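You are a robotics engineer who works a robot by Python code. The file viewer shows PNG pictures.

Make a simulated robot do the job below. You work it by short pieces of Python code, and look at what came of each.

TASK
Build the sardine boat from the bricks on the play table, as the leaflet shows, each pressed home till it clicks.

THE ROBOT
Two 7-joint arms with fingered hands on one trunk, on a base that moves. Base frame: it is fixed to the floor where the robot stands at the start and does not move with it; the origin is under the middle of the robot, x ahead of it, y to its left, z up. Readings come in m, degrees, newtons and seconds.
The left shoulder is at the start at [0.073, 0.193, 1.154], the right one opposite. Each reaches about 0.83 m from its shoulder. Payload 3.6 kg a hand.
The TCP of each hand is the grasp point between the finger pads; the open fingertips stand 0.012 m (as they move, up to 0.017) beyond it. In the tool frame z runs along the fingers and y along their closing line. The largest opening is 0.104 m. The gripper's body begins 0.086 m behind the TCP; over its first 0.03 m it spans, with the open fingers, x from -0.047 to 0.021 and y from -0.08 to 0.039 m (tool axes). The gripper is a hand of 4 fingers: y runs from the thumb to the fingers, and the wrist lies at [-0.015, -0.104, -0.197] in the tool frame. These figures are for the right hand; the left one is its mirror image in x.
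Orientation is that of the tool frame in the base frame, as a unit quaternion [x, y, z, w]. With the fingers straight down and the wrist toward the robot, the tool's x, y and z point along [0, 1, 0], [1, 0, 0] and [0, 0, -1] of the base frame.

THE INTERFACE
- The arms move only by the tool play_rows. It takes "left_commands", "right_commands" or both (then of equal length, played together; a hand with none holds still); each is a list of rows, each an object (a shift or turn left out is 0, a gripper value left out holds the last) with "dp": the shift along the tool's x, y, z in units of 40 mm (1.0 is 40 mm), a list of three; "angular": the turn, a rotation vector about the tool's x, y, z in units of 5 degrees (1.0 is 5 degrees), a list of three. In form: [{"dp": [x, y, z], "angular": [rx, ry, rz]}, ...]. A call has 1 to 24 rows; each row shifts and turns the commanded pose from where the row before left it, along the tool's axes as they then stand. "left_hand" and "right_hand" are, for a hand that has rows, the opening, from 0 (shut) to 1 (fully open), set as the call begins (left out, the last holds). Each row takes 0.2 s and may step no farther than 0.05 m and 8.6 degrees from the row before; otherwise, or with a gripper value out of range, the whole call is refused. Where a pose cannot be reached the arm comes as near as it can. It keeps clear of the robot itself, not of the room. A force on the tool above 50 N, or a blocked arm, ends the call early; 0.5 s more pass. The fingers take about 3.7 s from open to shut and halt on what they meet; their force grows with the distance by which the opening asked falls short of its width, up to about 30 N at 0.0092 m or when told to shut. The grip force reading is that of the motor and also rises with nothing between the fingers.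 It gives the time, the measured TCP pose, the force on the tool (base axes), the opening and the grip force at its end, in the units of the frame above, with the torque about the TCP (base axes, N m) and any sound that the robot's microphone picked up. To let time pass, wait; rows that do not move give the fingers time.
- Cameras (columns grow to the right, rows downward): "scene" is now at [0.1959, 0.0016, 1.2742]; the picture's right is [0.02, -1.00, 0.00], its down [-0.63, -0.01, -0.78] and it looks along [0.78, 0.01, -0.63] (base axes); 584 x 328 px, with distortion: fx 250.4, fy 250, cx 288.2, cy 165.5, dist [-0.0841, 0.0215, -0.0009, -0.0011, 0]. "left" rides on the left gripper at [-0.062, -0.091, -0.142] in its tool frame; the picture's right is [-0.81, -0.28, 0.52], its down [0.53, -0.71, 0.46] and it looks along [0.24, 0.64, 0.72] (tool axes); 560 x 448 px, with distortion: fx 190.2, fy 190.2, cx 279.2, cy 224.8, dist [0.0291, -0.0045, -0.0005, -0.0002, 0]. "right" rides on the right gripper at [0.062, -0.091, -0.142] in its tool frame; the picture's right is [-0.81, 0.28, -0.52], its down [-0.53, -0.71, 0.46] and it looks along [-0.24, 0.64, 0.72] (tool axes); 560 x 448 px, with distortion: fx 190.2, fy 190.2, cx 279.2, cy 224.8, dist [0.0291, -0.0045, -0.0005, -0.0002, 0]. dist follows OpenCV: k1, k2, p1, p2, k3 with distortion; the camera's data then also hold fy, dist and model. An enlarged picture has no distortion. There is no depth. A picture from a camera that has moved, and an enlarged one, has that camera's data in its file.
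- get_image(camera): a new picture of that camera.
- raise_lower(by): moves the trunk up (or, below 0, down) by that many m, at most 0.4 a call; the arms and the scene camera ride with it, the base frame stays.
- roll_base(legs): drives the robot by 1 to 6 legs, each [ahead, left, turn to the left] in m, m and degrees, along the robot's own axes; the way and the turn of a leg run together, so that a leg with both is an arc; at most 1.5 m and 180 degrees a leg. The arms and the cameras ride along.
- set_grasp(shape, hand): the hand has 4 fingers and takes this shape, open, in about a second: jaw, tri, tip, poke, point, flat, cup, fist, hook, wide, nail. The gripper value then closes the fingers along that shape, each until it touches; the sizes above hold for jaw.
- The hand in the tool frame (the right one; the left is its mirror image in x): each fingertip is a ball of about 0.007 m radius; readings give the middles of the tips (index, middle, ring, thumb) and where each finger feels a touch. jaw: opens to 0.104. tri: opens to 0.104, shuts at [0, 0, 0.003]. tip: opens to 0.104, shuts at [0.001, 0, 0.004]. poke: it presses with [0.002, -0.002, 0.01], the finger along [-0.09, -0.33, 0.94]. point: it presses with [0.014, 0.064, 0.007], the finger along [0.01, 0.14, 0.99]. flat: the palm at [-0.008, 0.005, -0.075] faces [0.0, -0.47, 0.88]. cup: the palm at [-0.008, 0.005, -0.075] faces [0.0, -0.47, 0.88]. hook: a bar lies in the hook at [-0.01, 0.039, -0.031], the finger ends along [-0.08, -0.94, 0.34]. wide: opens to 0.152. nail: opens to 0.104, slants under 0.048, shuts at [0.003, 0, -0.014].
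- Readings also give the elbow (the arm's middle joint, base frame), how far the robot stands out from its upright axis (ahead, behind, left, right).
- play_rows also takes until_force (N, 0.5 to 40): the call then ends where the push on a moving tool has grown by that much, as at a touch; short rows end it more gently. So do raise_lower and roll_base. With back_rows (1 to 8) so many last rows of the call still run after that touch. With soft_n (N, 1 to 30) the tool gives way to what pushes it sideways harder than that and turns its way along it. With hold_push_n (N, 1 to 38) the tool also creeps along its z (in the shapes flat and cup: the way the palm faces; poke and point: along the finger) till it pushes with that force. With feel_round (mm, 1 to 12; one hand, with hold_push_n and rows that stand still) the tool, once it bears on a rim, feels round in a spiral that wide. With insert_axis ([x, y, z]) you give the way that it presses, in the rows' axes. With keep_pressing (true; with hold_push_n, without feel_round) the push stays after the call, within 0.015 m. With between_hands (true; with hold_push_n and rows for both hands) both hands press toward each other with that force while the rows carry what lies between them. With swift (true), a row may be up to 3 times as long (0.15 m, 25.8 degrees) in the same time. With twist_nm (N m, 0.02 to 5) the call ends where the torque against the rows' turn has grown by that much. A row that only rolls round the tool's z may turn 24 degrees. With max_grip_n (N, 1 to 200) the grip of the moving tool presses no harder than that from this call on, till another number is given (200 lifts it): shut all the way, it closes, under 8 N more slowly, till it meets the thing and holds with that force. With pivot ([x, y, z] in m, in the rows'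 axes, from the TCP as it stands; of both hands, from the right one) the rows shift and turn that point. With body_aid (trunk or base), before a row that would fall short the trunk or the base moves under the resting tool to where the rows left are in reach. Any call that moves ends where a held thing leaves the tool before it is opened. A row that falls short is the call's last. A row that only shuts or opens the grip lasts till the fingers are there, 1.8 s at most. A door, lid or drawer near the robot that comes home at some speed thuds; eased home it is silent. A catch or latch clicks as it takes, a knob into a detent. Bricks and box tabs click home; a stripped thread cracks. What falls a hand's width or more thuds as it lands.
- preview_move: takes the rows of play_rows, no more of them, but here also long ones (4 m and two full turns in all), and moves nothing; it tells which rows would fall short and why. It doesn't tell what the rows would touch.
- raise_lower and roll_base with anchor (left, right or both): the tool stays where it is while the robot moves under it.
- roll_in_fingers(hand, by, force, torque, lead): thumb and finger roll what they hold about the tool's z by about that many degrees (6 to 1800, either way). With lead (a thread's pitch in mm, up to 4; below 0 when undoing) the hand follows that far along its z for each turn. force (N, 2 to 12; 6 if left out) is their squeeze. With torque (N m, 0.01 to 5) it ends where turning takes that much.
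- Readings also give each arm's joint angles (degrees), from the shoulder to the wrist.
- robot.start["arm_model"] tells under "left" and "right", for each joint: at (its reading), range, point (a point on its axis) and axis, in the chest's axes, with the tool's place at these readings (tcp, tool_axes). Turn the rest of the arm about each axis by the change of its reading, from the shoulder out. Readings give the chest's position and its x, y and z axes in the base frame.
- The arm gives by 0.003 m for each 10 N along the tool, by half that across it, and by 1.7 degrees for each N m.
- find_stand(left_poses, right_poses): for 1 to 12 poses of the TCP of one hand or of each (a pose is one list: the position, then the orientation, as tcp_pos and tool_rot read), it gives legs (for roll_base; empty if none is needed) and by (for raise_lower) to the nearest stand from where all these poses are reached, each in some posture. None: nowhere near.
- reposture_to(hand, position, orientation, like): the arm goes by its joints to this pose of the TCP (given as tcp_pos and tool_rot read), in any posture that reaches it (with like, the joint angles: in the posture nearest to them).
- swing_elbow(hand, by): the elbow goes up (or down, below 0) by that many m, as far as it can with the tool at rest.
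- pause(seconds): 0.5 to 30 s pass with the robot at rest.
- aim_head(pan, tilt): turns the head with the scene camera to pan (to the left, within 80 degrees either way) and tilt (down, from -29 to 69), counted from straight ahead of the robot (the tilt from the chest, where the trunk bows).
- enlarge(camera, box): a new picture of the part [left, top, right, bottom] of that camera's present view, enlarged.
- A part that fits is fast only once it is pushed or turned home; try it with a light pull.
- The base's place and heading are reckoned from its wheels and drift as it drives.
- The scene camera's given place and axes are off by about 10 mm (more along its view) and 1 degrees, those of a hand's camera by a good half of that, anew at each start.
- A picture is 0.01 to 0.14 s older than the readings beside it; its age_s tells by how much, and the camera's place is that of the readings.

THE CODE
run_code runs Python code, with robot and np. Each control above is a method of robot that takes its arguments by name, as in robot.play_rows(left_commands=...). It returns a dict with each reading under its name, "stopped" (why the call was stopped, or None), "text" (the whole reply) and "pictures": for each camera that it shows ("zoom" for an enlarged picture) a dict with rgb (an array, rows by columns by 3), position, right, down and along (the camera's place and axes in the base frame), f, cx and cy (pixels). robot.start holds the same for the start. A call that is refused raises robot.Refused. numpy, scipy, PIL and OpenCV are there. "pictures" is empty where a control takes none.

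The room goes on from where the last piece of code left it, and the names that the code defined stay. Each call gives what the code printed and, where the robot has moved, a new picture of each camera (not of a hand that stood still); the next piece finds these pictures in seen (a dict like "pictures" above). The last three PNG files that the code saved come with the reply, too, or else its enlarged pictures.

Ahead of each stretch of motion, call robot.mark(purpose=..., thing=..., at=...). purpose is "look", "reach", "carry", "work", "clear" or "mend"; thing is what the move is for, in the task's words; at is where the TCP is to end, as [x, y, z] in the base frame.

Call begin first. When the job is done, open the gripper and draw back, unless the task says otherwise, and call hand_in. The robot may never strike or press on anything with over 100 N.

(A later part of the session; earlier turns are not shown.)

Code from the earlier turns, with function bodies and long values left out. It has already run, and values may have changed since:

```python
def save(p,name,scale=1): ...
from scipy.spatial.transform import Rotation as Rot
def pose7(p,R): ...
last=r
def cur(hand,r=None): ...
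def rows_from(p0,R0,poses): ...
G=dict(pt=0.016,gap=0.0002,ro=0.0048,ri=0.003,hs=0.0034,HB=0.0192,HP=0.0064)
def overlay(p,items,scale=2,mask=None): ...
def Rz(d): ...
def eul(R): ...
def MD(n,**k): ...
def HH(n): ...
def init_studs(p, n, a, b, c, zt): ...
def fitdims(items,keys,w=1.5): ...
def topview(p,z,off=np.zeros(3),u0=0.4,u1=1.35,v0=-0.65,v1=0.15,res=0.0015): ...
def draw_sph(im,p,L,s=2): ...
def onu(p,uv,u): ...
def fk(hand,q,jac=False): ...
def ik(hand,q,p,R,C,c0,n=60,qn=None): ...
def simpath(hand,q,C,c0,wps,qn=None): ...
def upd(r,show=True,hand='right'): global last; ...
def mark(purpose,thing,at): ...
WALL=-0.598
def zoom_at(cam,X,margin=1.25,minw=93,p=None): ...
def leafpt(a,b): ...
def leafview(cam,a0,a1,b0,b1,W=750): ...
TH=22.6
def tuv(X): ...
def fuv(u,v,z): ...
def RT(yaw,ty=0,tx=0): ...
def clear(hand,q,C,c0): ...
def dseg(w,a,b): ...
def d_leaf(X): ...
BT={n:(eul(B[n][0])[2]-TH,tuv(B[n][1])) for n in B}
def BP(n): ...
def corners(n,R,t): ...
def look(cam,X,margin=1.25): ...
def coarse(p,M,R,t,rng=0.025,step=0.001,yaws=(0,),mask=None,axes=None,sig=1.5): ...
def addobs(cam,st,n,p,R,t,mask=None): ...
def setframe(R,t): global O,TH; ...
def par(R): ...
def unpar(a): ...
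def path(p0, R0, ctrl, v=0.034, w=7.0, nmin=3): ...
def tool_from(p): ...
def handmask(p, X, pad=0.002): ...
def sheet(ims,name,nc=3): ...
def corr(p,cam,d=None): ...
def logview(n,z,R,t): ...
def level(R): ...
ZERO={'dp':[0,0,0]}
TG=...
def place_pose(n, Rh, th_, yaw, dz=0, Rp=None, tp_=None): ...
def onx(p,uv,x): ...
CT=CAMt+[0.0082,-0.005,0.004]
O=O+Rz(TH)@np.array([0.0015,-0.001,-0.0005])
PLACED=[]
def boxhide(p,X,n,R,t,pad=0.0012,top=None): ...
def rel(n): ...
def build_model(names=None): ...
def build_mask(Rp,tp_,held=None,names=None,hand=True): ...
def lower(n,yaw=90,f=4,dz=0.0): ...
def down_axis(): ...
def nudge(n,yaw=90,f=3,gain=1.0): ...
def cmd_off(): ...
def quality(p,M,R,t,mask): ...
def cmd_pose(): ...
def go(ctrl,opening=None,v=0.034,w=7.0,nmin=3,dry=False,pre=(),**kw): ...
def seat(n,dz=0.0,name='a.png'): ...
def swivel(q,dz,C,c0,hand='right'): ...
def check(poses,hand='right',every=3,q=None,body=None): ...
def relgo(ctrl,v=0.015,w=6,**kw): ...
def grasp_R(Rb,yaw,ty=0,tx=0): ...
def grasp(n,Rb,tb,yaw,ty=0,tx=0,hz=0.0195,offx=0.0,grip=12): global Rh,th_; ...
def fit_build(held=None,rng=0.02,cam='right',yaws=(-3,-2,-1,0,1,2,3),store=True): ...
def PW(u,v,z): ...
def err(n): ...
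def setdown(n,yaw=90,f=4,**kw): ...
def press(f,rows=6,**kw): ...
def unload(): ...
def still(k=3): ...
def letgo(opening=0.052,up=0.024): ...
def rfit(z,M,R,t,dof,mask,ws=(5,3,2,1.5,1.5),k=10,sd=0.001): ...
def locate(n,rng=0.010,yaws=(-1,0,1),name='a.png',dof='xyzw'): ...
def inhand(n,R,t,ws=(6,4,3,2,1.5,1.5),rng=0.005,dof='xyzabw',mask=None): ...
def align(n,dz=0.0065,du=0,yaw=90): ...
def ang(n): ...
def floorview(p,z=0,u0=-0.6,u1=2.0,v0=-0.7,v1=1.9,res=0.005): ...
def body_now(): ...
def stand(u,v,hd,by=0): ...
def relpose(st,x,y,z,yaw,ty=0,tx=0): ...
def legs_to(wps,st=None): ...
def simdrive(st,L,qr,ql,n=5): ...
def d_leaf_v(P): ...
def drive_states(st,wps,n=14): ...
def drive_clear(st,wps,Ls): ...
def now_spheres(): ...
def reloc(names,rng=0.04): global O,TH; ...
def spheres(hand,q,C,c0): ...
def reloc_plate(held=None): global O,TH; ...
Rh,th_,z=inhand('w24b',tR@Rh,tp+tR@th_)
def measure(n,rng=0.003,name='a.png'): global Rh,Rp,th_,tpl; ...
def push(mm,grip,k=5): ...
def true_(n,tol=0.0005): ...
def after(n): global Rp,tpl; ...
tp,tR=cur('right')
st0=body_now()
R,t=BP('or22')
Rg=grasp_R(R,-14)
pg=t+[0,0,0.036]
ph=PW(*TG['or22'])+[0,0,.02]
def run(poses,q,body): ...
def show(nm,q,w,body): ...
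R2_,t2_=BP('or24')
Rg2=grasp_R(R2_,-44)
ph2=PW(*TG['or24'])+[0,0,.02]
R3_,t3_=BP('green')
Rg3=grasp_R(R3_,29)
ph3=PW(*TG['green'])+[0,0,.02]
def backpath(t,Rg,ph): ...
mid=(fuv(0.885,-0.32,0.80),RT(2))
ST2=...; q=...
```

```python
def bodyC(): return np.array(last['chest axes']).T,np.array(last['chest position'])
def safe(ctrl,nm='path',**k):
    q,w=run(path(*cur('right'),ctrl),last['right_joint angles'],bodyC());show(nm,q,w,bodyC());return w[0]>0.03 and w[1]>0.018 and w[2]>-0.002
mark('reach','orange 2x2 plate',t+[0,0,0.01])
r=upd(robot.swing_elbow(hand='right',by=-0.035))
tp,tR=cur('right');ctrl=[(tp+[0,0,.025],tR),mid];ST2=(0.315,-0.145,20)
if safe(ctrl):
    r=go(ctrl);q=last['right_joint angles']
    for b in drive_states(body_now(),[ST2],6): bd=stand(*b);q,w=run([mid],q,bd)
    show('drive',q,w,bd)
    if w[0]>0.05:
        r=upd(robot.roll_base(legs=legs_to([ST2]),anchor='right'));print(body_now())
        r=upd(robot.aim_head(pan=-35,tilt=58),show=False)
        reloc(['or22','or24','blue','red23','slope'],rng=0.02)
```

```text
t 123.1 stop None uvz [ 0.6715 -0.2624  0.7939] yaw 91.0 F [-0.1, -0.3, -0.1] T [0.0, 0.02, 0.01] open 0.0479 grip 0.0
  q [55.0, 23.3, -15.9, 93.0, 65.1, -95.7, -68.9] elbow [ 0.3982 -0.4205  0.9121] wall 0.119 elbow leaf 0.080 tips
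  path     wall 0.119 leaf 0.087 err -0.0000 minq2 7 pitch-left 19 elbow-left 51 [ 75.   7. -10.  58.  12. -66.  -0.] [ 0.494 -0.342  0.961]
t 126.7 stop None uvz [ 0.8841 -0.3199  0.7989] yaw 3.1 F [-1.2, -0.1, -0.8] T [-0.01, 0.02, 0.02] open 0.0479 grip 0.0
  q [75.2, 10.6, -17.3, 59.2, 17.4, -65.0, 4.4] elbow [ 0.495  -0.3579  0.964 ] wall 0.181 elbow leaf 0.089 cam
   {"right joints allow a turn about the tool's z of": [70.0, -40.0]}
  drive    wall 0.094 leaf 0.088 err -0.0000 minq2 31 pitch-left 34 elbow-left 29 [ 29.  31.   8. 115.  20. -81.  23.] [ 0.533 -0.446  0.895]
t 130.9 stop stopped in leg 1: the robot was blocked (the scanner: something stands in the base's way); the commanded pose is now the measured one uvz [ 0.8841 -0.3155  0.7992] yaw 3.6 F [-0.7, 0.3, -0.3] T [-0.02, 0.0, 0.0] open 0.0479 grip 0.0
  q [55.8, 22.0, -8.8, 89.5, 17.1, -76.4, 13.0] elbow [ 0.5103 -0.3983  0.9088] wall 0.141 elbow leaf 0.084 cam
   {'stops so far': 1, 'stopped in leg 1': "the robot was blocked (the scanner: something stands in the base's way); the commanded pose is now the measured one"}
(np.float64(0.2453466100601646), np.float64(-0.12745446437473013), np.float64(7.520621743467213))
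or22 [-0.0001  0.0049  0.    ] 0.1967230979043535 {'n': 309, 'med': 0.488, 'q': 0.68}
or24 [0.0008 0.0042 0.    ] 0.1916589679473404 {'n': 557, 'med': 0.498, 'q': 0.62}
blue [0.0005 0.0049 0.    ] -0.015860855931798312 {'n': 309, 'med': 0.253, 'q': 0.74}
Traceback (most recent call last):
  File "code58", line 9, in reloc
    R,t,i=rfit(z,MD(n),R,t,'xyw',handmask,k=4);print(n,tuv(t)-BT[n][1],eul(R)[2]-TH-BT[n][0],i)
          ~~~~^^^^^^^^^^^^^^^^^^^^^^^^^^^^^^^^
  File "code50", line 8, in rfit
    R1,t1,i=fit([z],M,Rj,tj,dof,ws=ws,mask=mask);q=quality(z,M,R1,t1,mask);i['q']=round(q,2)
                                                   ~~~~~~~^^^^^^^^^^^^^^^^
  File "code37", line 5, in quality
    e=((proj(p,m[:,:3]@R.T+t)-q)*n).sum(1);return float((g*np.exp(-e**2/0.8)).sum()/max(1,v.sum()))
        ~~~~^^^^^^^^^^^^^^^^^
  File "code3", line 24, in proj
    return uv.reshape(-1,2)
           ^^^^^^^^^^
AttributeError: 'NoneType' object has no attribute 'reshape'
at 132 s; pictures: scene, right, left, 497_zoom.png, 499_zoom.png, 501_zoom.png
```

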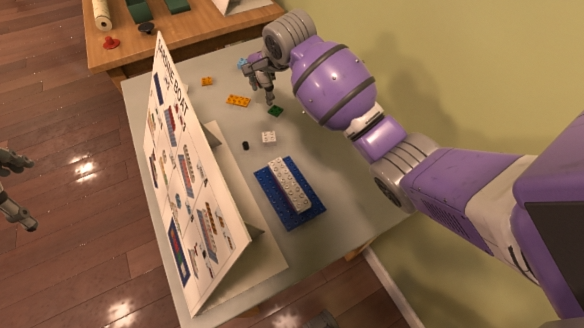

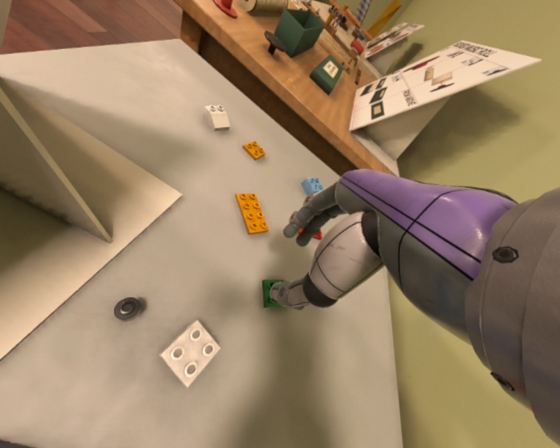

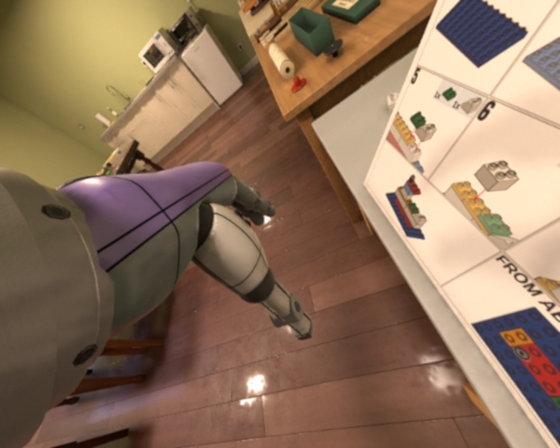

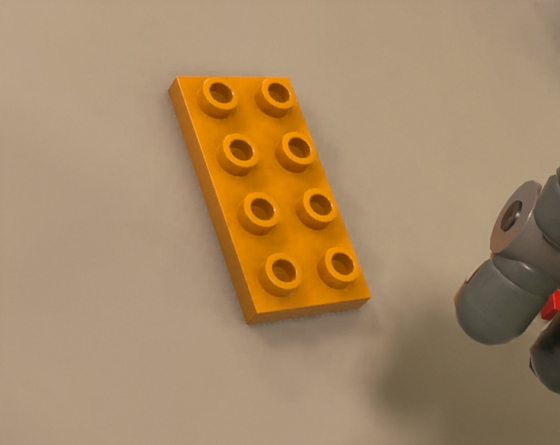

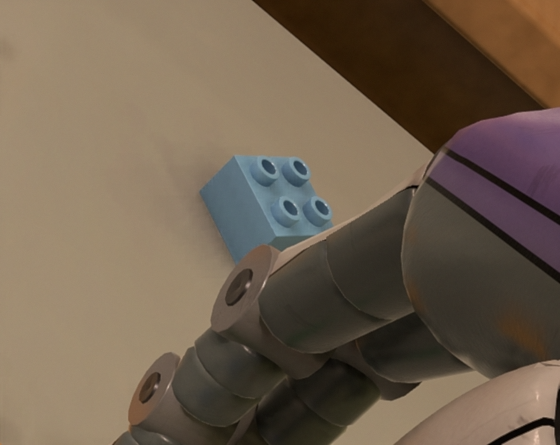

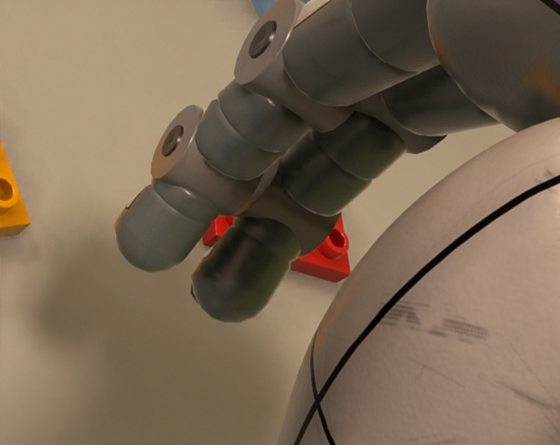

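```python
reloc(['or22','or24','blue','w22'],rng=0.015)
LEGS=[(0.503,-0.045),(0.503,0.0),(0.503,-0.503),(0.545,0.0)]
def legd(b): return min(np.hypot(b[0]-a,b[1]-c) for a,c in LEGS)
print('now from leg',legd(body_now()))
R,t=BP('or22');Rg=grasp_R(R,-14);pg=t+[0,0,0.036];st0=body_now()
for du in (0,-0.03,-0.06,-0.09):
    rr=robot.find_stand(right_poses=[pose7(t+Rz(TH)@[du,0,.01],Rg),pose7(PW(*TG['or22'])+[0,0,.02],RT(92))])
    if rr and rr.get('legs'):
        d=Rz(st0[2])@(rr['legs'][0][:2]+[0]);b=(st0[0]+d[0],st0[1]+d[1],st0[2]+sum(l[2] for l in rr['legs']));print(du,np.round(b,3),rr['by'],legd(b))
    else: print(du,rr['text'] if rr else rr)
mid=cur('right');ph=PW(*TG['or22'])+[0,0,.02]
for ST2 in [(0.27,-0.225,42),(0.255,-0.195,48)]:
    print(ST2,[round(legd(b),3) for b in drive_states(st0,[ST2],6)]);q=last['right_joint angles']
    for b in drive_states(st0,[ST2],6): bd=stand(*b);q,w=run([mid],q,bd)
    show('drive',q,w,bd)
    up=(fuv(0.9,-0.305,0.80),RT(20))
    for nm,ps in [('or22',path(*mid,[(pg+Rz(TH)@[-0.03,-0.06,0.025],Rg),(pg,Rg),(t+[0,0,.01],Rg)])),('up',path(t+[0,0,.01],Rg,[(t+[0,0,.045],Rg),up]))]:
        q,w=run(ps,q,bd);show(nm,q,w,bd)
    for sw in (0,-0.03):
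        q1,w=run(path(*up,[(ph+Rz(TH)@[.04,-.02,.035],RT(85)),(ph,RT(92))]),swivel(q,sw,*bd) if sw else q,bd);show('place %g'%sw,q1,w,bd)
```

```text
or22 [-0.0001  0.0049  0.    ] 0.021358686740867938 {'n': 306, 'med': 0.28, 'q': 0.66}
or24 [0.0008 0.0042 0.    ] 0.19249101099428145 {'n': 551, 'med': 0.497, 'q': 0.61}
blue [0.0005 0.0049 0.    ] -0.013850901896454104 {'n': 309, 'med': 0.251, 'q': 0.75}
w22 [0.0005 0.0043 0.    ] 0.18117778741365953 {'n': 254, 'med': 0.275, 'q': 0.61}
TH 23.911964125574958 O [-0.0245 -0.0029 -0.0045] res 0.0004745028581522037 (np.float64(0.24527539067857937), np.float64(-0.13031969351022188), np.float64(7.388035874425043))
now from leg 0.27148006252864515
0 [0.495 0.28  7.388] -0.2 0.28027061066403136
-0.03 [ 0.255 -0.205 37.388] -0.3 0.2950373981646079
-0.06 [ 0.255 -0.205 37.388] -0.2 0.2950373981646079
-0.09 legs: []
by: -0.3
(0.27, -0.225, 42) [np.float64(0.271), np.float64(0.277), np.float64(0.282), np.float64(0.286), np.float64(0.29), np.float64(0.292), np.float64(0.294)]
  drive    wall 0.066 leaf 0.088 err -0.0000 minq2 31 pitch-left 34 elbow-left 28 [ 15.  31.  29. 116.  19. -81.  28.] [ 0.541 -0.474  0.902]
  or22     wall 0.073 leaf 0.026 err -0.0000 minq2 29 pitch-left 34 elbow-left 30 [ 73.  29.   1.  37.  -4. -55.  41.] [ 0.709 -0.289  0.983]
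  up       wall 0.046 leaf 0.031 err -0.0000 minq2 29 pitch-left 41 elbow-left 34 [ 15.  38.  28. 110.  34. -73.  14.] [ 0.564 -0.494  0.925]
  place 0  wall -0.026 leaf 0.079 err -0.0000 minq2 39 pitch-left 43 elbow-left 17 [-12.  42.  31. 127.  77. -70. -48.] [ 0.504 -0.566  0.974]
  place -0.03 wall 0.008 leaf 0.079 err -0.0000 minq2 29 pitch-left 33 elbow-left 17 [ -4.  32.  33. 127.  73. -82. -51.] [ 0.482 -0.531  0.931]
(0.255, -0.195, 48) [np.float64(0.271), np.float64(0.277), np.float64(0.281), np.float64(0.285), np.float64(0.287), np.float64(0.289), np.float64(0.29)]
  drive    wall 0.091 leaf 0.088 err -0.0000 minq2 31 pitch-left 38 elbow-left 30 [  6.  31.  43. 114.  26. -77.  24.] [ 0.525 -0.449  0.916]
  or22     wall 0.096 leaf 0.019 err -0.0000 minq2 32 pitch-left 38 elbow-left 33 [ 66.  37.   7.  38.   2. -54.  37.] [ 0.704 -0.27   0.982]
  up       wall 0.069 leaf 0.024 err -0.0000 minq2 38 pitch-left 46 elbow-left 37 [  3.  39.  42. 107.  42. -68.   9.] [ 0.548 -0.471  0.942]
  place 0  wall 0.010 leaf 0.079 err -0.0000 minq2 35 pitch-left 43 elbow-left 20 [-21.  35.  45. 124.  84. -72. -58.] [ 0.474 -0.529  0.987]
  place -0.03 wall 0.039 leaf 0.079 err -0.0000 minq2 28 pitch-left 33 elbow-left 20 [-13.  28.  47. 124.  80. -82. -59.] [ 0.46  -0.501  0.949]
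at 132 s; pictures: scene, a.png
```

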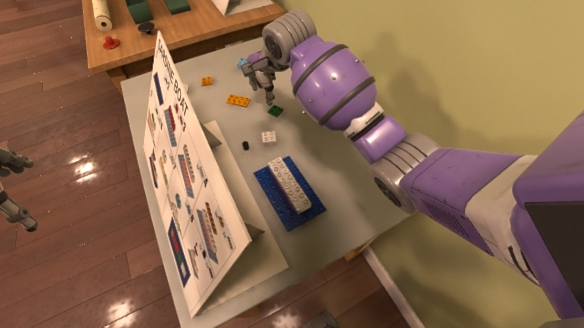

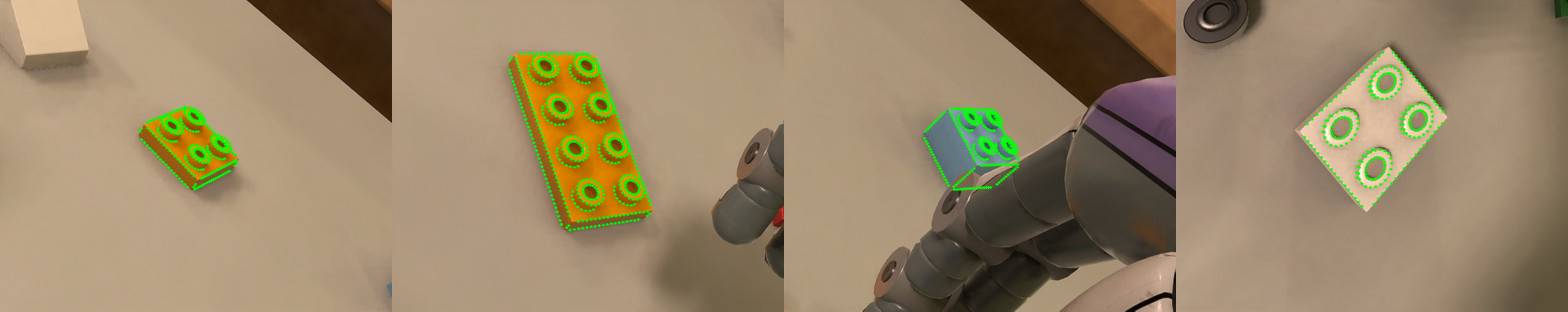

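```python
ST2=(0.266,-0.22,43)
r=upd(robot.roll_base(legs=legs_to([ST2]),anchor='right'));print(body_now())
if not r['stopped']:
    upd(robot.aim_head(pan=-55,tilt=54),show=False)
    reloc(['or22','or24','slope','w22'],rng=0.02)
    R,t=BP('or22');Rg=grasp_R(R,-14);pg=t+[0,0,0.034]
    ctrl=[(pg+Rz(TH)@[-0.02,-0.07,0.02],Rg),(pg,Rg)]
    print(safe(ctrl+[(t+[0,0,.008],Rg)]));go(ctrl+[(t+[0,0,.006],Rg)],dry=True)
```

```text
t 137.4 stop None uvz [ 0.8863 -0.318   0.7994] yaw 4.1 F [-0.7, -0.1, -0.8] T [-0.02, -0.02, -0.03] open 0.0479 grip 0.1
  q [15.0, 30.2, 32.3, 115.9, 19.8, -81.0, 25.8] elbow [ 0.5381 -0.4629  0.899 ] wall 0.077 elbow leaf 0.088 cam
   {'stops so far': 1}
(np.float64(0.2634368098356467), np.float64(-0.21888251219956406), np.float64(43.28803587442505))
or22 [0.0007 0.012  0.0006] 0.6847839606976294 {'n': 308, 'med': 0.293, 'q': 0.71}
or24 [ 0.0025  0.0096 -0.    ] 0.7759582736445765 {'n': 561, 'med': 0.497, 'q': 0.62}
slope [ 0.002   0.0117 -0.    ] 0.5165176477423188 {'n': 231, 'med': 0.258, 'q': 0.64}
w22 [0.0018 0.0078 0.0013] 0.8657329322944918 {'n': 250, 'med': 0.255, 'q': 0.62}
TH 24.593277373982225 O [-0.0248 -0.0045 -0.0045] res 0.0010588425433954995 (np.float64(0.26164277835142624), np.float64(-0.2205691378253464), np.float64(42.50672262601777))
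  path     wall 0.079 leaf 0.024 err -0.0000 minq2 29 pitch-left 34 elbow-left 31 [ 74.  29.   3.  35.  -5. -54.  39.] [ 0.708 -0.283  0.983]
True
2 [ 0.951 -0.31   0.791] [ 29.  34.  24. 100.  14. -79.  29.] err 0.0000 elbow [ 0.592 -0.431  0.905] wall 0.109 elbow leaf 0.075 cam
5 [ 1.043 -0.28   0.777] [ 52.  35.  13.  71.   6. -71.  33.] err 0.0000 elbow [ 0.665 -0.364  0.936] wall 0.176 elbow leaf 0.056 cam
8 [ 1.086 -0.219  0.742] [ 72.  29.   4.  40.  -4. -57.  39.] err 0.0000 elbow [ 0.706 -0.289  0.979] wall 0.210 upper leaf 0.026 fore
9 [ 1.087 -0.217  0.73 ] [ 74.  29.   3.  35.  -5. -53.  40.] err 0.0000 elbow [ 0.708 -0.282  0.984] wall 0.210 upper leaf 0.024 fore
10 every row is in reach
at 139 s; pictures: scene, right, left, a.png
```

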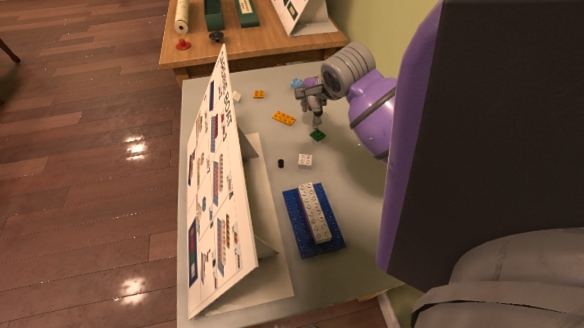

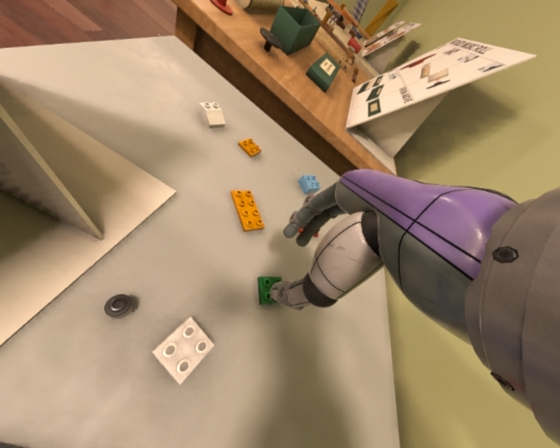

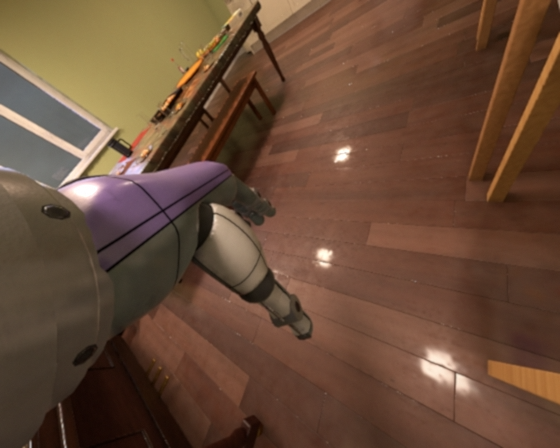

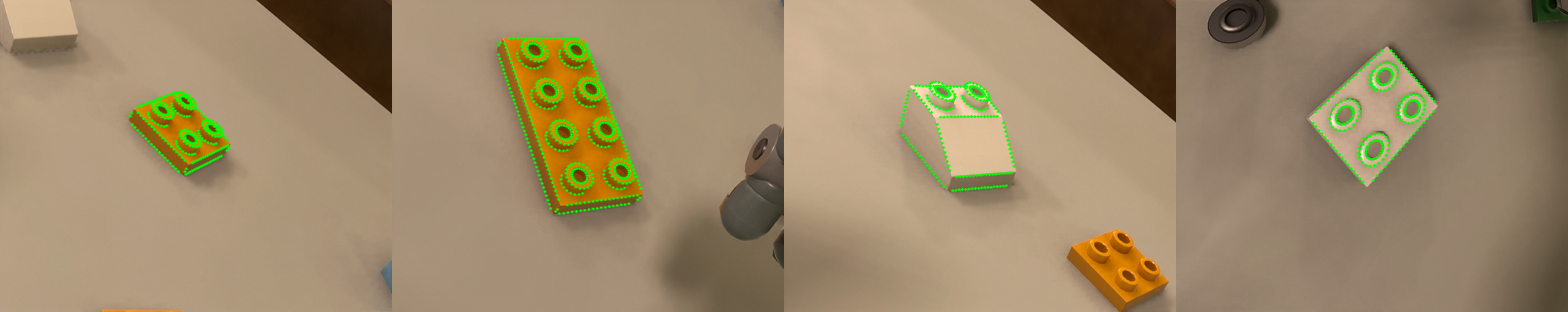

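```python
Rg=grasp_R(R,-14,0,-1.2)
r=go([(pg+Rz(TH)@[-0.02,-0.07,0.02],Rg),(pg,Rg)],v=0.028)
Rb,tb=locate('or22');print(r['right_fingertips'])
```

```text
t 141.3 stop None uvz [ 1.0872 -0.217   0.7577] yaw -11.5 F [0.7, 0.6, 0.6] T [-0.01, -0.04, 0.02] open 0.0479 grip 0.1
  q [71.4, 29.1, 5.0, 43.8, -5.1, -59.4, 38.1] elbow [ 0.7042 -0.29    0.9774] wall 0.210 upper leaf 0.022 fore
   {"right joints allow a turn about the tool's z of": [20.0, -50.0], 'stops so far': 1}
or22 [ 1.0874 -0.2163  0.7218] diff [ 0.0004  0.0007 -0.0019] yaw 76.24 {'n': 241, 'med': 0.477, 'q': 0.54}
[[0.0087, 0.0307, 0.004], [-0.0087, 0.0309, 0.003], [-0.0242, -0.0071, -0.056], [-0.0003, -0.032, 0.0024]]
at 141 s; pictures: scene, right, a.png
```

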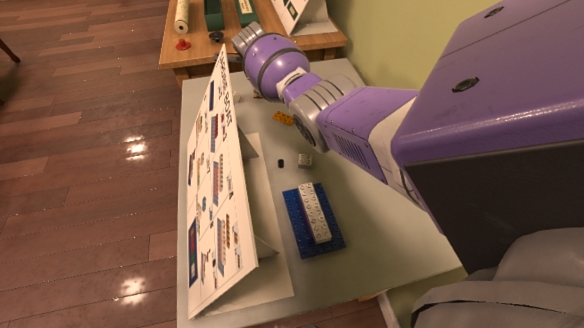

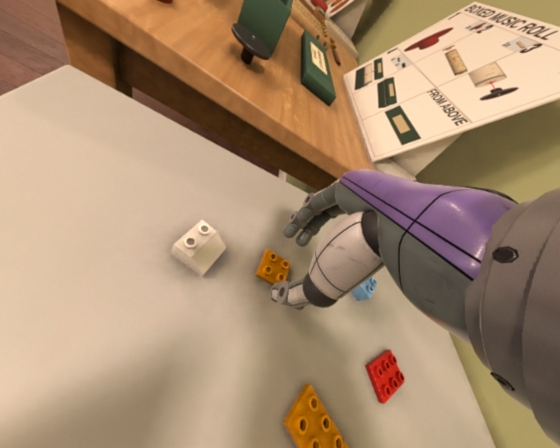

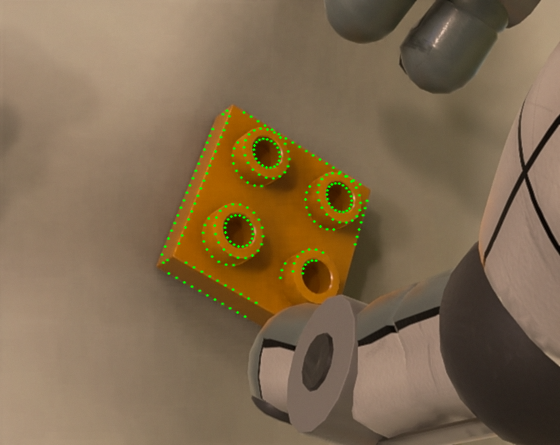

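```python
def grasp_thin(n,Rb,tb,yaw,offx=0.0,grip=9):
    global Rh,th_
    Rg=grasp_R(Rb,yaw,0,-1.2);ofs=np.array([0,0,0.0135])+(offx-0.0005)*np.r_[Rg[:2,0],0]+0.001*np.r_[Rg[:2,1],0];pg=tb+ofs
    r=relgo([(pg+[0,0,0.008],Rg),(pg,Rg)],v=0.012)
    if r['stopped']: return
    Rh,th_,z=inhand(n,Rb,tb,ws=(5,4,3,2,1.5,1.5),dof='xyzw');tp,tR=cur('right');d=tR@th_+ofs;print('left to go',d);d[2]=0
    Rb,tb=tR@Rh,tp+tR@th_
    r=upd(robot.play_rows(right_commands=rows_from(tp,tR,[(tp+d,tR)])+[ZERO]*2,hold_push_n=3));print(r['right_fingertips'])
    r=upd(robot.play_rows(right_commands=[ZERO]*7,right_hand=0,max_grip_n=grip,hold_push_n=3));print(r['right_fingertips'])
    Rh,th_,z=inhand(n,Rb,tb,ws=(6,5,4,3,2,1.5,1.5))
    tp,tR=cur('right');sheet([overlay(z,[(MD(n),tR@Rh,tp+tR@th_)],1.25,handmask),overlay(z,[],1.25)],'a.png')
grasp_thin('or22',Rb,tb,-14)
```

```text
t 142.3 stop None uvz [ 1.0873 -0.2155  0.7371] yaw -11.9 F [-0.3, 0.4, 1.6] T [0.0, 0.04, -0.01] open 0.0483 grip 0.1
  q [72.9, 28.6, 4.5, 37.3, -6.1, -54.2, 39.7] elbow [ 0.7071 -0.2838  0.9781] wall 0.210 upper leaf 0.024 fore
   {'right_touch': [None, None, None, [0.0035, -0.0357, 0.0114]], "right joints allow a turn about the tool's z of": [20.0, -40.0], 'stops so far': 1}
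or22 in hand [-0.0003 -0.0015  0.0148] world tilt/yaw [ 0.      0.     76.4776] {'n': 221, 'med': 0.477, 'q': 0.55}
left to go [-0.0001 -0.0007 -0.0013]
t 143.1 stop None uvz [ 1.0872 -0.216   0.737 ] yaw -11.9 F [0.5, 1.1, 2.2] T [0.0, 0.04, -0.05] open 0.0481 grip 0.0
  q [73.0, 28.6, 4.6, 37.1, -6.0, -54.2, 39.6] elbow [ 0.7036 -0.2838  0.9822] wall 0.210 upper leaf 0.024 fore
   {'left_mean force': [0.1, -0.17, -0.23], 'right_mean force': [0.08, 0.41, 3.12], 'right_touch': [None, None, None, [0.0041, -0.0355, 0.0123]], "right joints allow a turn about the tool's z of": [20.0, -40.0], 'stops so far': 1}
[[0.0087, 0.0307, 0.004], [-0.0087, 0.0309, 0.003], [-0.0242, -0.0071, -0.056], [-0.0003, -0.032, 0.0024]]
t 146.2 stop None uvz [ 1.0893 -0.2153  0.7404] yaw -11.9 F [-1.2, -0.2, 4.6] T [0.0, 0.14, -0.03] open 0.0179 grip 8.7
  q [72.7, 28.7, 4.7, 38.2, -5.9, -54.9, 39.4] elbow [ 0.7033 -0.2877  0.9822] wall 0.210 upper leaf 0.024 fore
   {'left_mean force': [-0.09, -0.15, -0.05], 'right_mean force': [-1.05, 0.16, 4.49], 'right_touch': [[0.009, 0.0079, 0.0063], [-0.0091, 0.0123, 0.01], None, [-0.003, -0.0187, 0.0103]], "right joints allow a turn about the tool's z of": [20.0, -40.0], 'stops so far': 1}
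[[0.0101, 0.013, 0.0043], [-0.0088, 0.0149, 0.0032], [-0.0245, -0.0053, -0.0627], [0.0004, -0.0177, 0.0028]]
or22 in hand [ 0.     -0.0043  0.0181] world tilt/yaw [ 1.2302 -1.0141 77.884 ] {'n': 98, 'med': 0.301, 'q': 0.74}
at 146 s; pictures: scene, right, a.png
```

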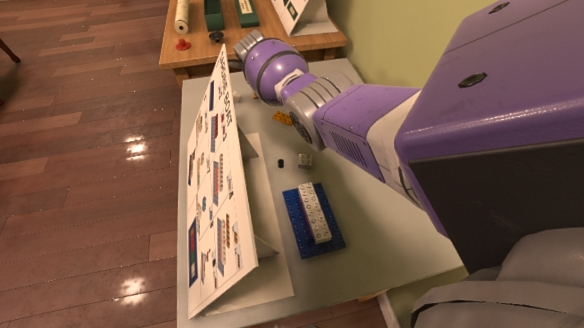

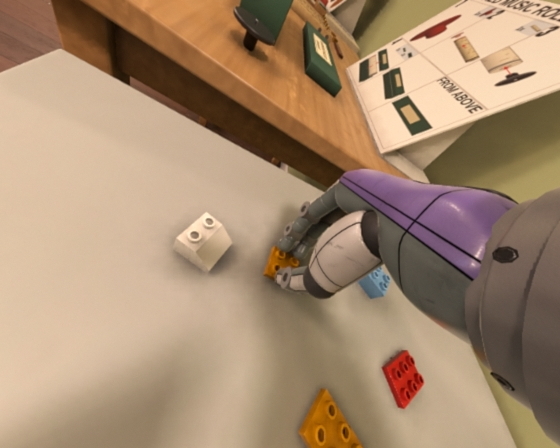

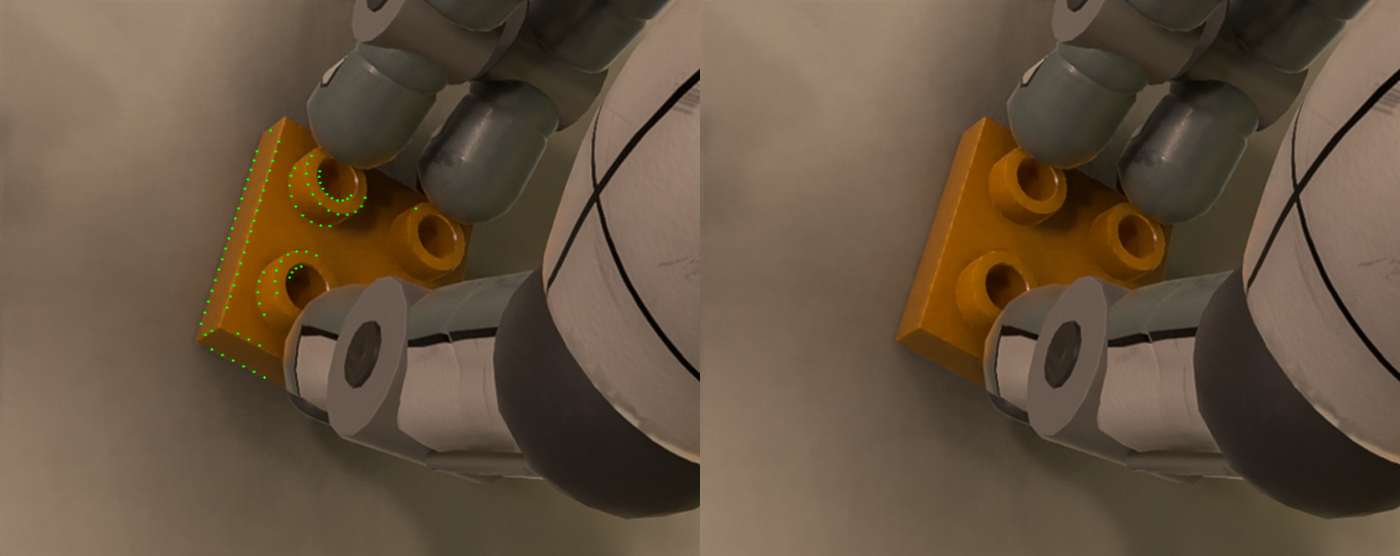

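```python
CT=CT+[0,0,-0.0018];O=O+[0,0,0.0018]
mark('mend','orange 2x2 plate',tb+[0,0,0.0])
pc,Rcm=cmd_pose();Rg=grasp_R(cur('right')[1]@Rh,-14)
r=upd(robot.play_rows(right_commands=rows_from(pc,Rcm,[(pc+[0,0,z],Rcm) for z in (0.002,0.003,0.007,0.014)]),right_hand=0.036/0.104))
r=upd(robot.set_grasp(shape='nail',hand='right'));print(r['right_fingertips'])
r=upd(robot.play_rows(right_commands=[ZERO],right_hand=0.042/0.104));print(r['right_fingertips'])
Rb,tb=locate('or22')
tp,tR=cur('right');F=np.array(last['right_fingertips'])@tR.T+tp
z=look('right',np.vstack([F[[0,3]],tb]),1.6);save(z,'b.png',2)
```

```text
t 147.5 stop None uvz [ 1.0887 -0.2159  0.7514] yaw -11.9 F [0.2, 0.1, -0.4] T [-0.01, -0.01, -0.02] open 0.0354 grip 0.1
  q [71.6, 28.9, 5.2, 42.3, -5.4, -58.1, 38.8] elbow [ 0.7024 -0.2876  0.9756] wall 0.210 upper leaf 0.023 fore
   {"right joints allow a turn about the tool's z of": [20.0, -50.0], 'stops so far': 1}
t 148.4 stop None uvz [ 1.0888 -0.2159  0.7515] yaw -11.9 F [0.4, -0.1, -0.3] T [-0.03, 0.01, 0.01] open 0.0969 grip 0.0
  q [71.6, 29.0, 5.1, 42.3, -5.4, -58.0, 38.8] elbow [ 0.7024 -0.2876  0.9756] wall 0.210 upper leaf 0.024 fore
   {'stops so far': 1}
[[0.0003, 0.0581, 0.0018], [-0.0086, -0.0036, -0.044], [-0.0245, -0.0067, -0.0555], [-0.0003, -0.0581, 0.0018]]
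t 150.1 stop None uvz [ 1.0888 -0.2159  0.7514] yaw -11.9 F [0.6, -0.3, -0.2] T [0.05, 0.02, 0.04] open 0.0418 grip 0.1
  q [71.6, 28.9, 5.1, 42.2, -5.4, -58.0, 38.8] elbow [ 0.7024 -0.2876  0.9756] wall 0.210 upper leaf 0.023 fore
   {'left_mean force': [0.01, 0.42, 0.15], 'right_mean force': [0.08, 0.12, -0.1], "right joints allow a turn about the tool's z of": [20.0, -50.0], 'stops so far': 1}
[[0.0013, 0.0273, -0.014], [-0.0088, -0.0045, -0.0471], [-0.0245, -0.0067, -0.0555], [0.0007, -0.029, -0.0144]]
or22 [ 1.0866 -0.2138  0.7241] diff [-0.0004  0.0032  0.0004] yaw 78.48 {'n': 221, 'med': 0.482, 'q': 0.55}
at 150 s; pictures: scene, right, a.png, b.png
```

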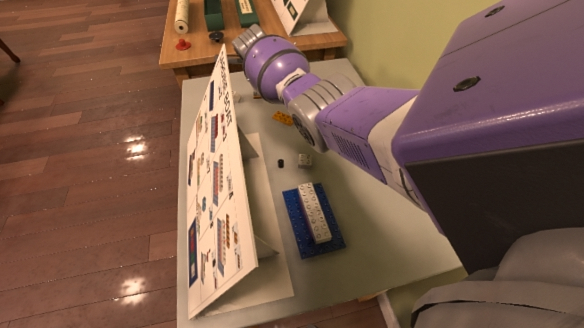

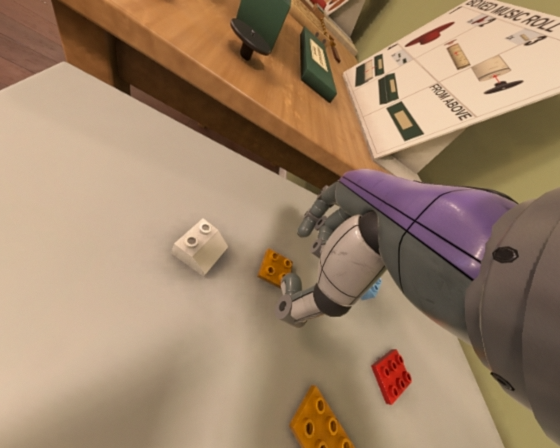

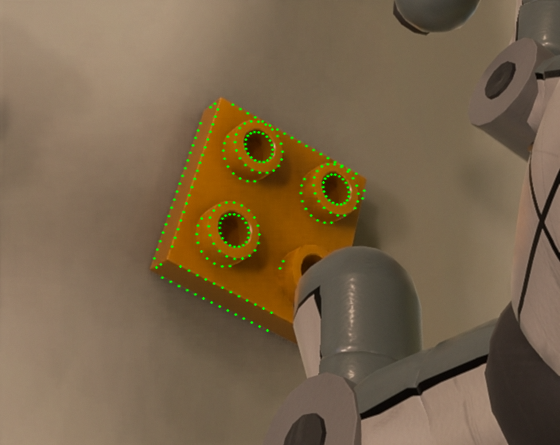

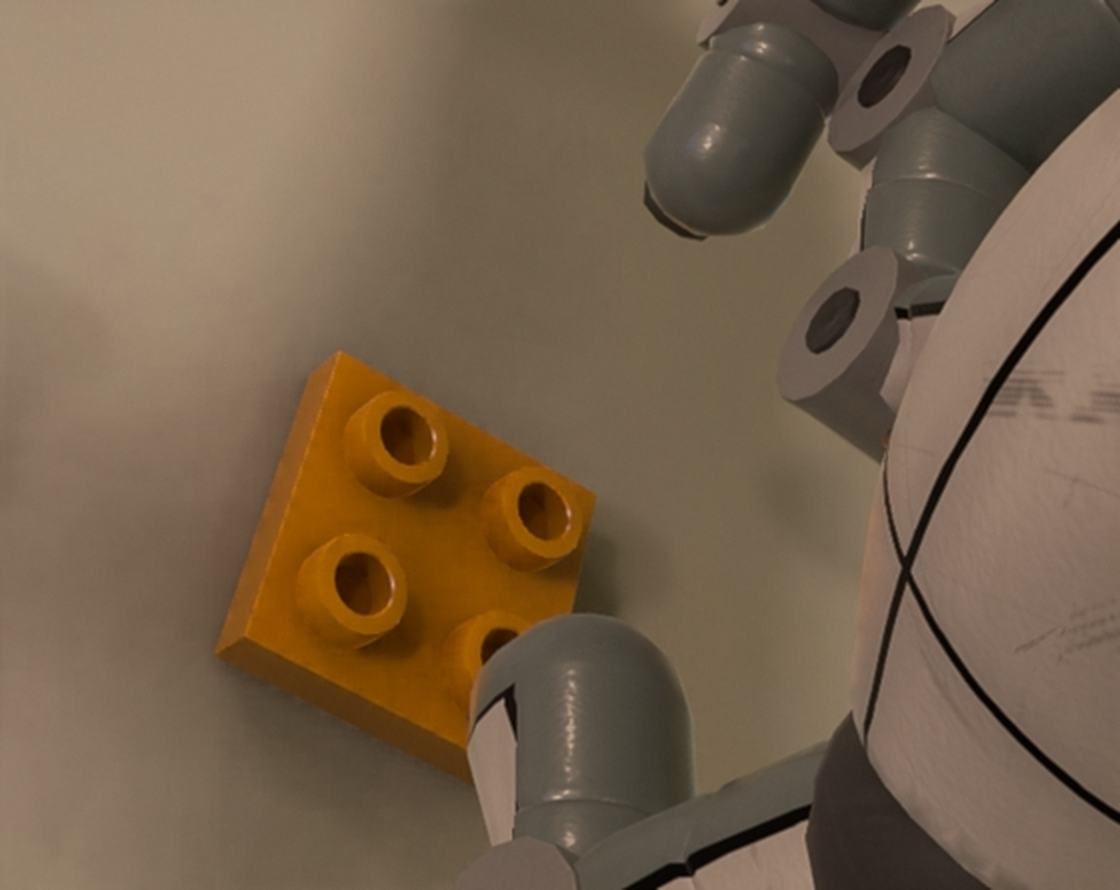

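```python
def handmask(p,X,pad=0.002):
    tp,tR=p['_tool'] if '_tool' in p else cur('right');F=np.array(last['right_fingertips']);A=np.array
    if last['right_shape']=='nail' and F[3][2]<-0.006:
        j=F[3]+[0,-0.017,-0.006];k=A([0,(j[1]-.034)/2,-.055])
        caps=[(F[3],j,.0065),(j,k,.010),(k,A([0,-.034,-.085]),.016),(F[0],F[0]+[0,.016,-.01],.0065),(F[1],F[1]+[0,.02,.008],.009)]
    else:
        k=A([0,(F[3][1]-.034)/2-.003,-.047])
        caps=[(F[3],F[3]+[0,-.004,-.015],.0078),(F[3]+[0,-.004,-.015],k,.0095),(k+[0,0,-.004],A([0,-.034,-.085]),.015)]
        for i in (0,1): caps.append((F[i],A([F[i][0],(F[i][1]+.04)/2+.004,-.035]),.0075))
    caps.append((A([-.008,-.04,-.12]),A([-.008,.012,-.075]),.028))
    o=(p['position']-tp)@tR;Xl=(X-tp)@tR;d=Xl-o;D=np.linalg.norm(d,axis=1);d/=D[:,None];ok=np.ones(len(X),bool)
    for a,b,r_ in caps:
        for s in np.linspace(0,1,10):
            c=a+s*(b-a)-o;tt=d@c
            ok&=~((np.linalg.norm(c-d*tt[:,None],axis=1)<r_+pad)&(tt<D+0.002))
    return ok
Rb,tb=locate('or22')
Rg=grasp_R(Rb,-14);tp,tR=cur('right')
for dz in (-0.004,-0.008,-0.012):
    print(dz,robot.preview_move(right_commands=rows_from(tp,tR,[(tb+[0,0,dz],Rg)]))['text'].split('\n')[0])
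safe([(tb+[0,0,-0.009],Rg)])
```

```text
or22 [ 1.0872 -0.2144  0.7231] diff [ 0.0002  0.0026 -0.0006] yaw 78.32 {'n': 253, 'med': 0.517, 'q': 0.53}
-0.004 every row is in reach
-0.008 every row is in reach
-0.012 every row is in reach
  path     wall 0.210 leaf 0.024 err -0.0000 minq2 28 pitch-left 59 elbow-left 104 [ 76.  28.   4.  29.  -5. -49.  37.] [ 0.711 -0.276  0.988]
at 150 s; pictures: scene, a.png
```

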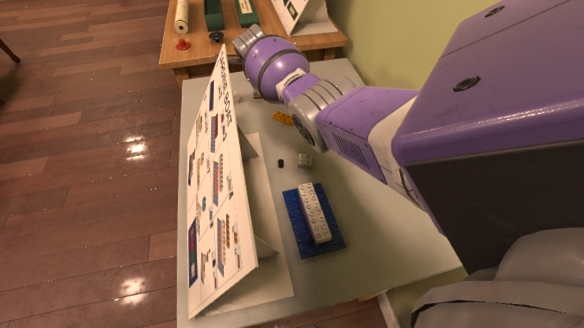

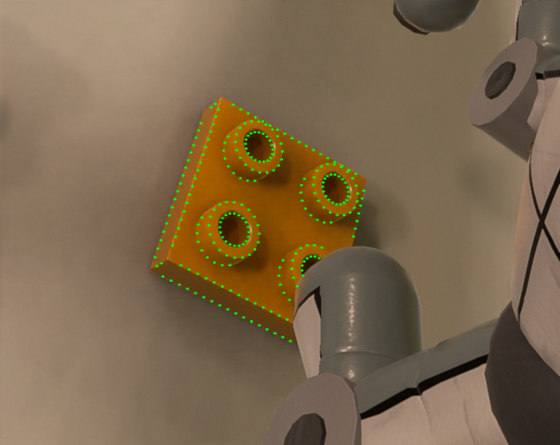

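```python
z=look('right',corners('or22',Rb,tb),1.4)
R6,t6,i=rfit(z,MD('or22'),Rb,tb,'xyzabw',handmask);print(eul(R6)-[0,0,TH],tuv(t6),i)
print(fitdims([(z,'or22',R6,t6)],['ro','ri','hs','gap','HP'],3))
def grasp_nail(n,Rb,tb,yaw,offx=0.0,grip=5):
    global Rh,th_
    F=np.array(last['right_fingertips']);m=(F[0]+F[3])/2
    Rg=grasp_R(Rb,yaw);ofs=np.array([0,0,-0.001])+(offx-m[0])*Rg[:,0]-m[1]*Rg[:,1];pg=tb+ofs
    r=relgo([(pg+[0,0,0.008],Rg),(pg,Rg)],v=0.012)
    if r['stopped']: return
    Rh,th_,z=inhand(n,Rb,tb,ws=(5,4,3,2,1.5,1.5));tp,tR=cur('right');d=tR@th_+ofs;print('left to go',d);d[2]=0
    Rb,tb=tR@Rh,tp+tR@th_
    r=upd(robot.play_rows(right_commands=rows_from(tp,tR,[(tp+d,tR)])+[ZERO]*3,hold_push_n=3));print(r['right_fingertips'])
    r=upd(robot.play_rows(right_commands=[ZERO]*6,right_hand=0,max_grip_n=grip,hold_push_n=3));print(r['right_fingertips'])
    Rh,th_,z=inhand(n,Rb,tb,ws=(6,5,4,3,2,1.5,1.5))
    tp,tR=cur('right');sheet([overlay(z,[(MD(n),tR@Rh,tp+tR@th_)],1.25,handmask),overlay(z,[],1.25)],'a.png')
grasp_nail('or22',Rb,tb,-14)
```

```text
[-0.7653 -0.687  78.581 ] [ 1.0872 -0.2142  0.7233] {'n': 252, 'med': 0.481, 'q': 0.57}
({'ro': np.float64(0.00469), 'ri': np.float64(0.00289), 'hs': np.float64(0.00416), 'gap': np.float64(0.00049), 'HP': np.float64(0.00672)}, array([[-0.3927,  0.1802,  0.3386, -0.5541,  0.2674, -0.0831]]), np.float64(0.3001554138860575))
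t 151.3 stop None uvz [ 1.0872 -0.218   0.722 ] yaw -9.8 F [0.0, -0.4, -0.8] T [0.02, -0.02, -0.03] open 0.0415 grip 0.0
  q [74.5, 28.6, 4.2, 32.2, -5.0, -50.7, 37.0] elbow [ 0.7114 -0.2804  0.9854] wall 0.210 upper leaf 0.027 fore
   {"right joints allow a turn about the tool's z of": [10.0, -30.0], 'stops so far': 1}
or22 in hand [ 0.0018 -0.0016 -0.0015] world tilt/yaw [-0.2575 -0.9093 78.4786] {'n': 236, 'med': 0.475, 'q': 0.57}
left to go [-0.0009  0.0007  0.0005]
t 152.5 stop None uvz [ 1.0873 -0.2161  0.7169] yaw -9.8 F [0.2, -0.5, 0.8] T [0.02, -0.01, 0.0] open 0.0415 grip 0.0
  q [75.2, 28.4, 4.0, 30.2, -5.5, -49.3, 37.5] elbow [ 0.7092 -0.2747  0.9868] wall 0.209 upper leaf 0.026 fore
   {'left_mean force': [0.19, 0.41, -0.11], 'right_mean force': [-0.2, -0.09, -0.03], "right joints allow a turn about the tool's z of": [10.0, -30.0], 'stops so far': 1}
[[0.0012, 0.0274, -0.0143], [-0.0088, -0.0045, -0.0471], [-0.0245, -0.0067, -0.0555], [0.0007, -0.029, -0.0144]]
t 154.8 stop None uvz [ 1.0876 -0.2158  0.7164] yaw -9.9 F [-0.5, -0.9, 3.4] T [0.0, -0.01, 0.02] open 0.0262 grip 5.2
  q [75.5, 28.3, 3.9, 29.4, -5.6, -48.7, 37.5] elbow [ 0.7134 -0.2773  0.9898] wall 0.210 upper leaf 0.026 fore
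   {'left_mean force': [0.06, 0.06, -0.15], 'right_mean force': [-0.8, -0.69, 3.43], 'right_touch': [[0.0004, 0.0152, -0.0093], None, None, [0.0, -0.017, -0.01]], "right joints allow a turn about the tool's z of": [10.0, -30.0], 'stops so far': 1}
[[0.0019, 0.0207, -0.0137], [-0.0093, -0.0034, -0.0566], [-0.0246, -0.0047, -0.0629], [0.0024, -0.0226, -0.0151]]
or22 in hand [ 0.0004 -0.0006 -0.0064] world tilt/yaw [-1.3172 -1.214  78.6491] {'n': 199, 'med': 0.394, 'q': 0.56}
at 155 s; pictures: scene, right, a.png
```

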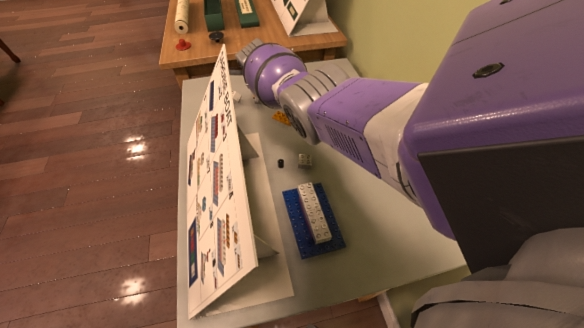

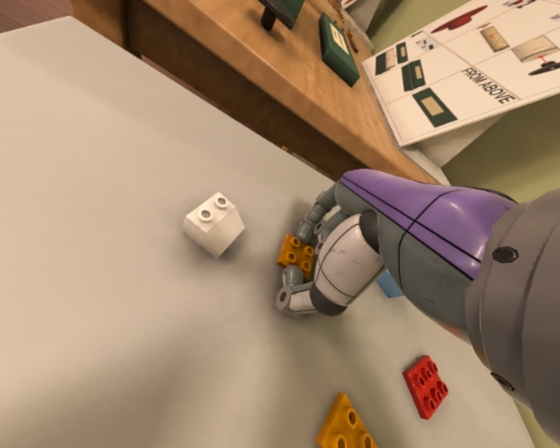

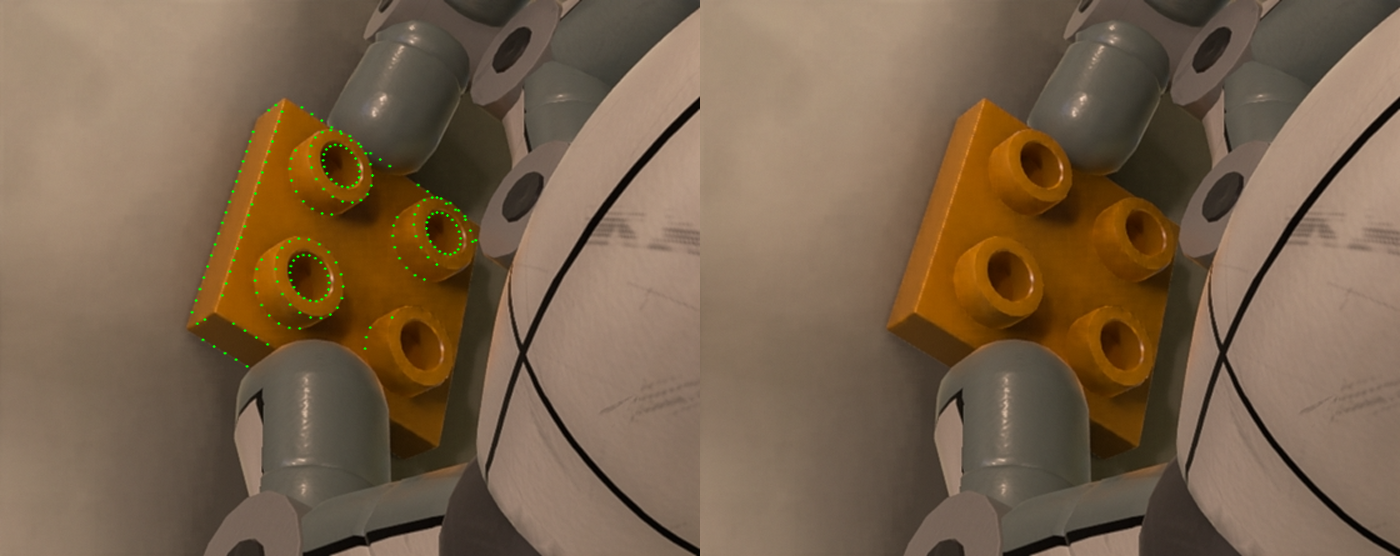

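```python
HELD=[(th_,0.024)]
tp,tR=cur('right');pc,Rcm=cmd_pose()
mark('carry','orange 2x2 plate',place_pose('or22',Rh,th_,90)[0])
up=(fuv(0.96,-0.305,0.785),RT(10))
pre=[(pc+[0,0,0.008*k],Rcm) for k in (1,2,3)]
ctrl=[(pc+[0,0,0.045],Rcm),(fuv(1.04,-0.29,0.78),RT(-2)),up];print(safe(ctrl))
r=go(ctrl,pre=pre,v=0.026);print(r['right_fingertips'])
tp,tR=cur('right');Rh,th_,z=inhand('or22',tR@Rh,tp+tR@th_)
G0=dict(G);R6,t6=tR@Rh,tp+tR@th_
for it in range(4):
    o=fitdims([(z,'or22',R6,t6)],['ro','ri','hs','gap','HP'],4 if it<2 else 2);print(o[0],o[2])
    G.update({k:float(v) for k,v in o[0].items()});R6=Rot.from_rotvec(o[1][0,3:]*.02).as_matrix()@R6;t6=t6+o[1][0,:3]*.001
print(quality(z,MD('or22'),R6,t6,handmask),tR.T@(t6-tp),eul(R6)-[0,0,TH])
im=overlay(z,[(MD('or22'),R6,t6)],1.5,handmask);G.update(G0)
sheet([overlay(z,[(MD('or22'),tR@Rh,tp+tR@th_)],1.5,handmask),im],'a.png')
```

```text
path     wall 0.098 leaf 0.028 err -0.0000 minq2 29 pitch-left 42 elbow-left 48 [ 29.  37.  25.  96.  26. -73.  15.] [ 0.599 -0.442  0.912]
True
t 157.6 stop None uvz [ 0.9611 -0.305   0.7855] yaw 12.0 F [0.1, -0.5, -0.4] T [-0.01, -0.01, -0.03] open 0.0255 grip 5.2
  q [29.1, 36.3, 25.2, 95.4, 25.3, -73.1, 14.7] elbow [ 0.6002 -0.4403  0.9108] wall 0.100 elbow leaf 0.092 cam
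   {'right_touch': [[0.0003, 0.0152, -0.0085], None, None, [0.0, -0.0164, -0.0085]], "right joints allow a turn about the tool's z of": [140.0, -100.0], 'stops so far': 1}
[[0.0018, 0.0207, -0.0136], [-0.0093, -0.0034, -0.0566], [-0.0246, -0.0047, -0.0629], [0.0019, -0.0226, -0.015]]
or22 in hand [ 0.0002 -0.0003 -0.0052] world tilt/yaw [-0.6382  4.5501 99.9622] {'n': 196, 'med': 0.387, 'q': 0.54}
{'ro': np.float64(0.00467), 'ri': np.float64(0.0029), 'hs': np.float64(0.00411), 'gap': np.float64(0.00043), 'HP': np.float64(0.00712)} 0.3178185843196449
{'ro': np.float64(0.00471), 'ri': np.float64(0.0029), 'hs': np.float64(0.00395), 'gap': np.float64(0.00051), 'HP': np.float64(0.00709)} 0.29405347228128714
{'ro': np.float64(0.00471), 'ri': np.float64(0.00291), 'hs': np.float64(0.00393), 'gap': np.float64(0.00053), 'HP': np.float64(0.00722)} 0.31432800545683826
{'ro': np.float64(0.00471), 'ri': np.float64(0.0029), 'hs': np.float64(0.00394), 'gap': np.float64(0.00053), 'HP': np.float64(0.00718)} 0.2812991518810627
0.7066116590710045 [ 0.0005 -0.0015 -0.0059] [ 1.2398  6.4179 99.2315]
at 158 s; pictures: scene, right, a.png
```

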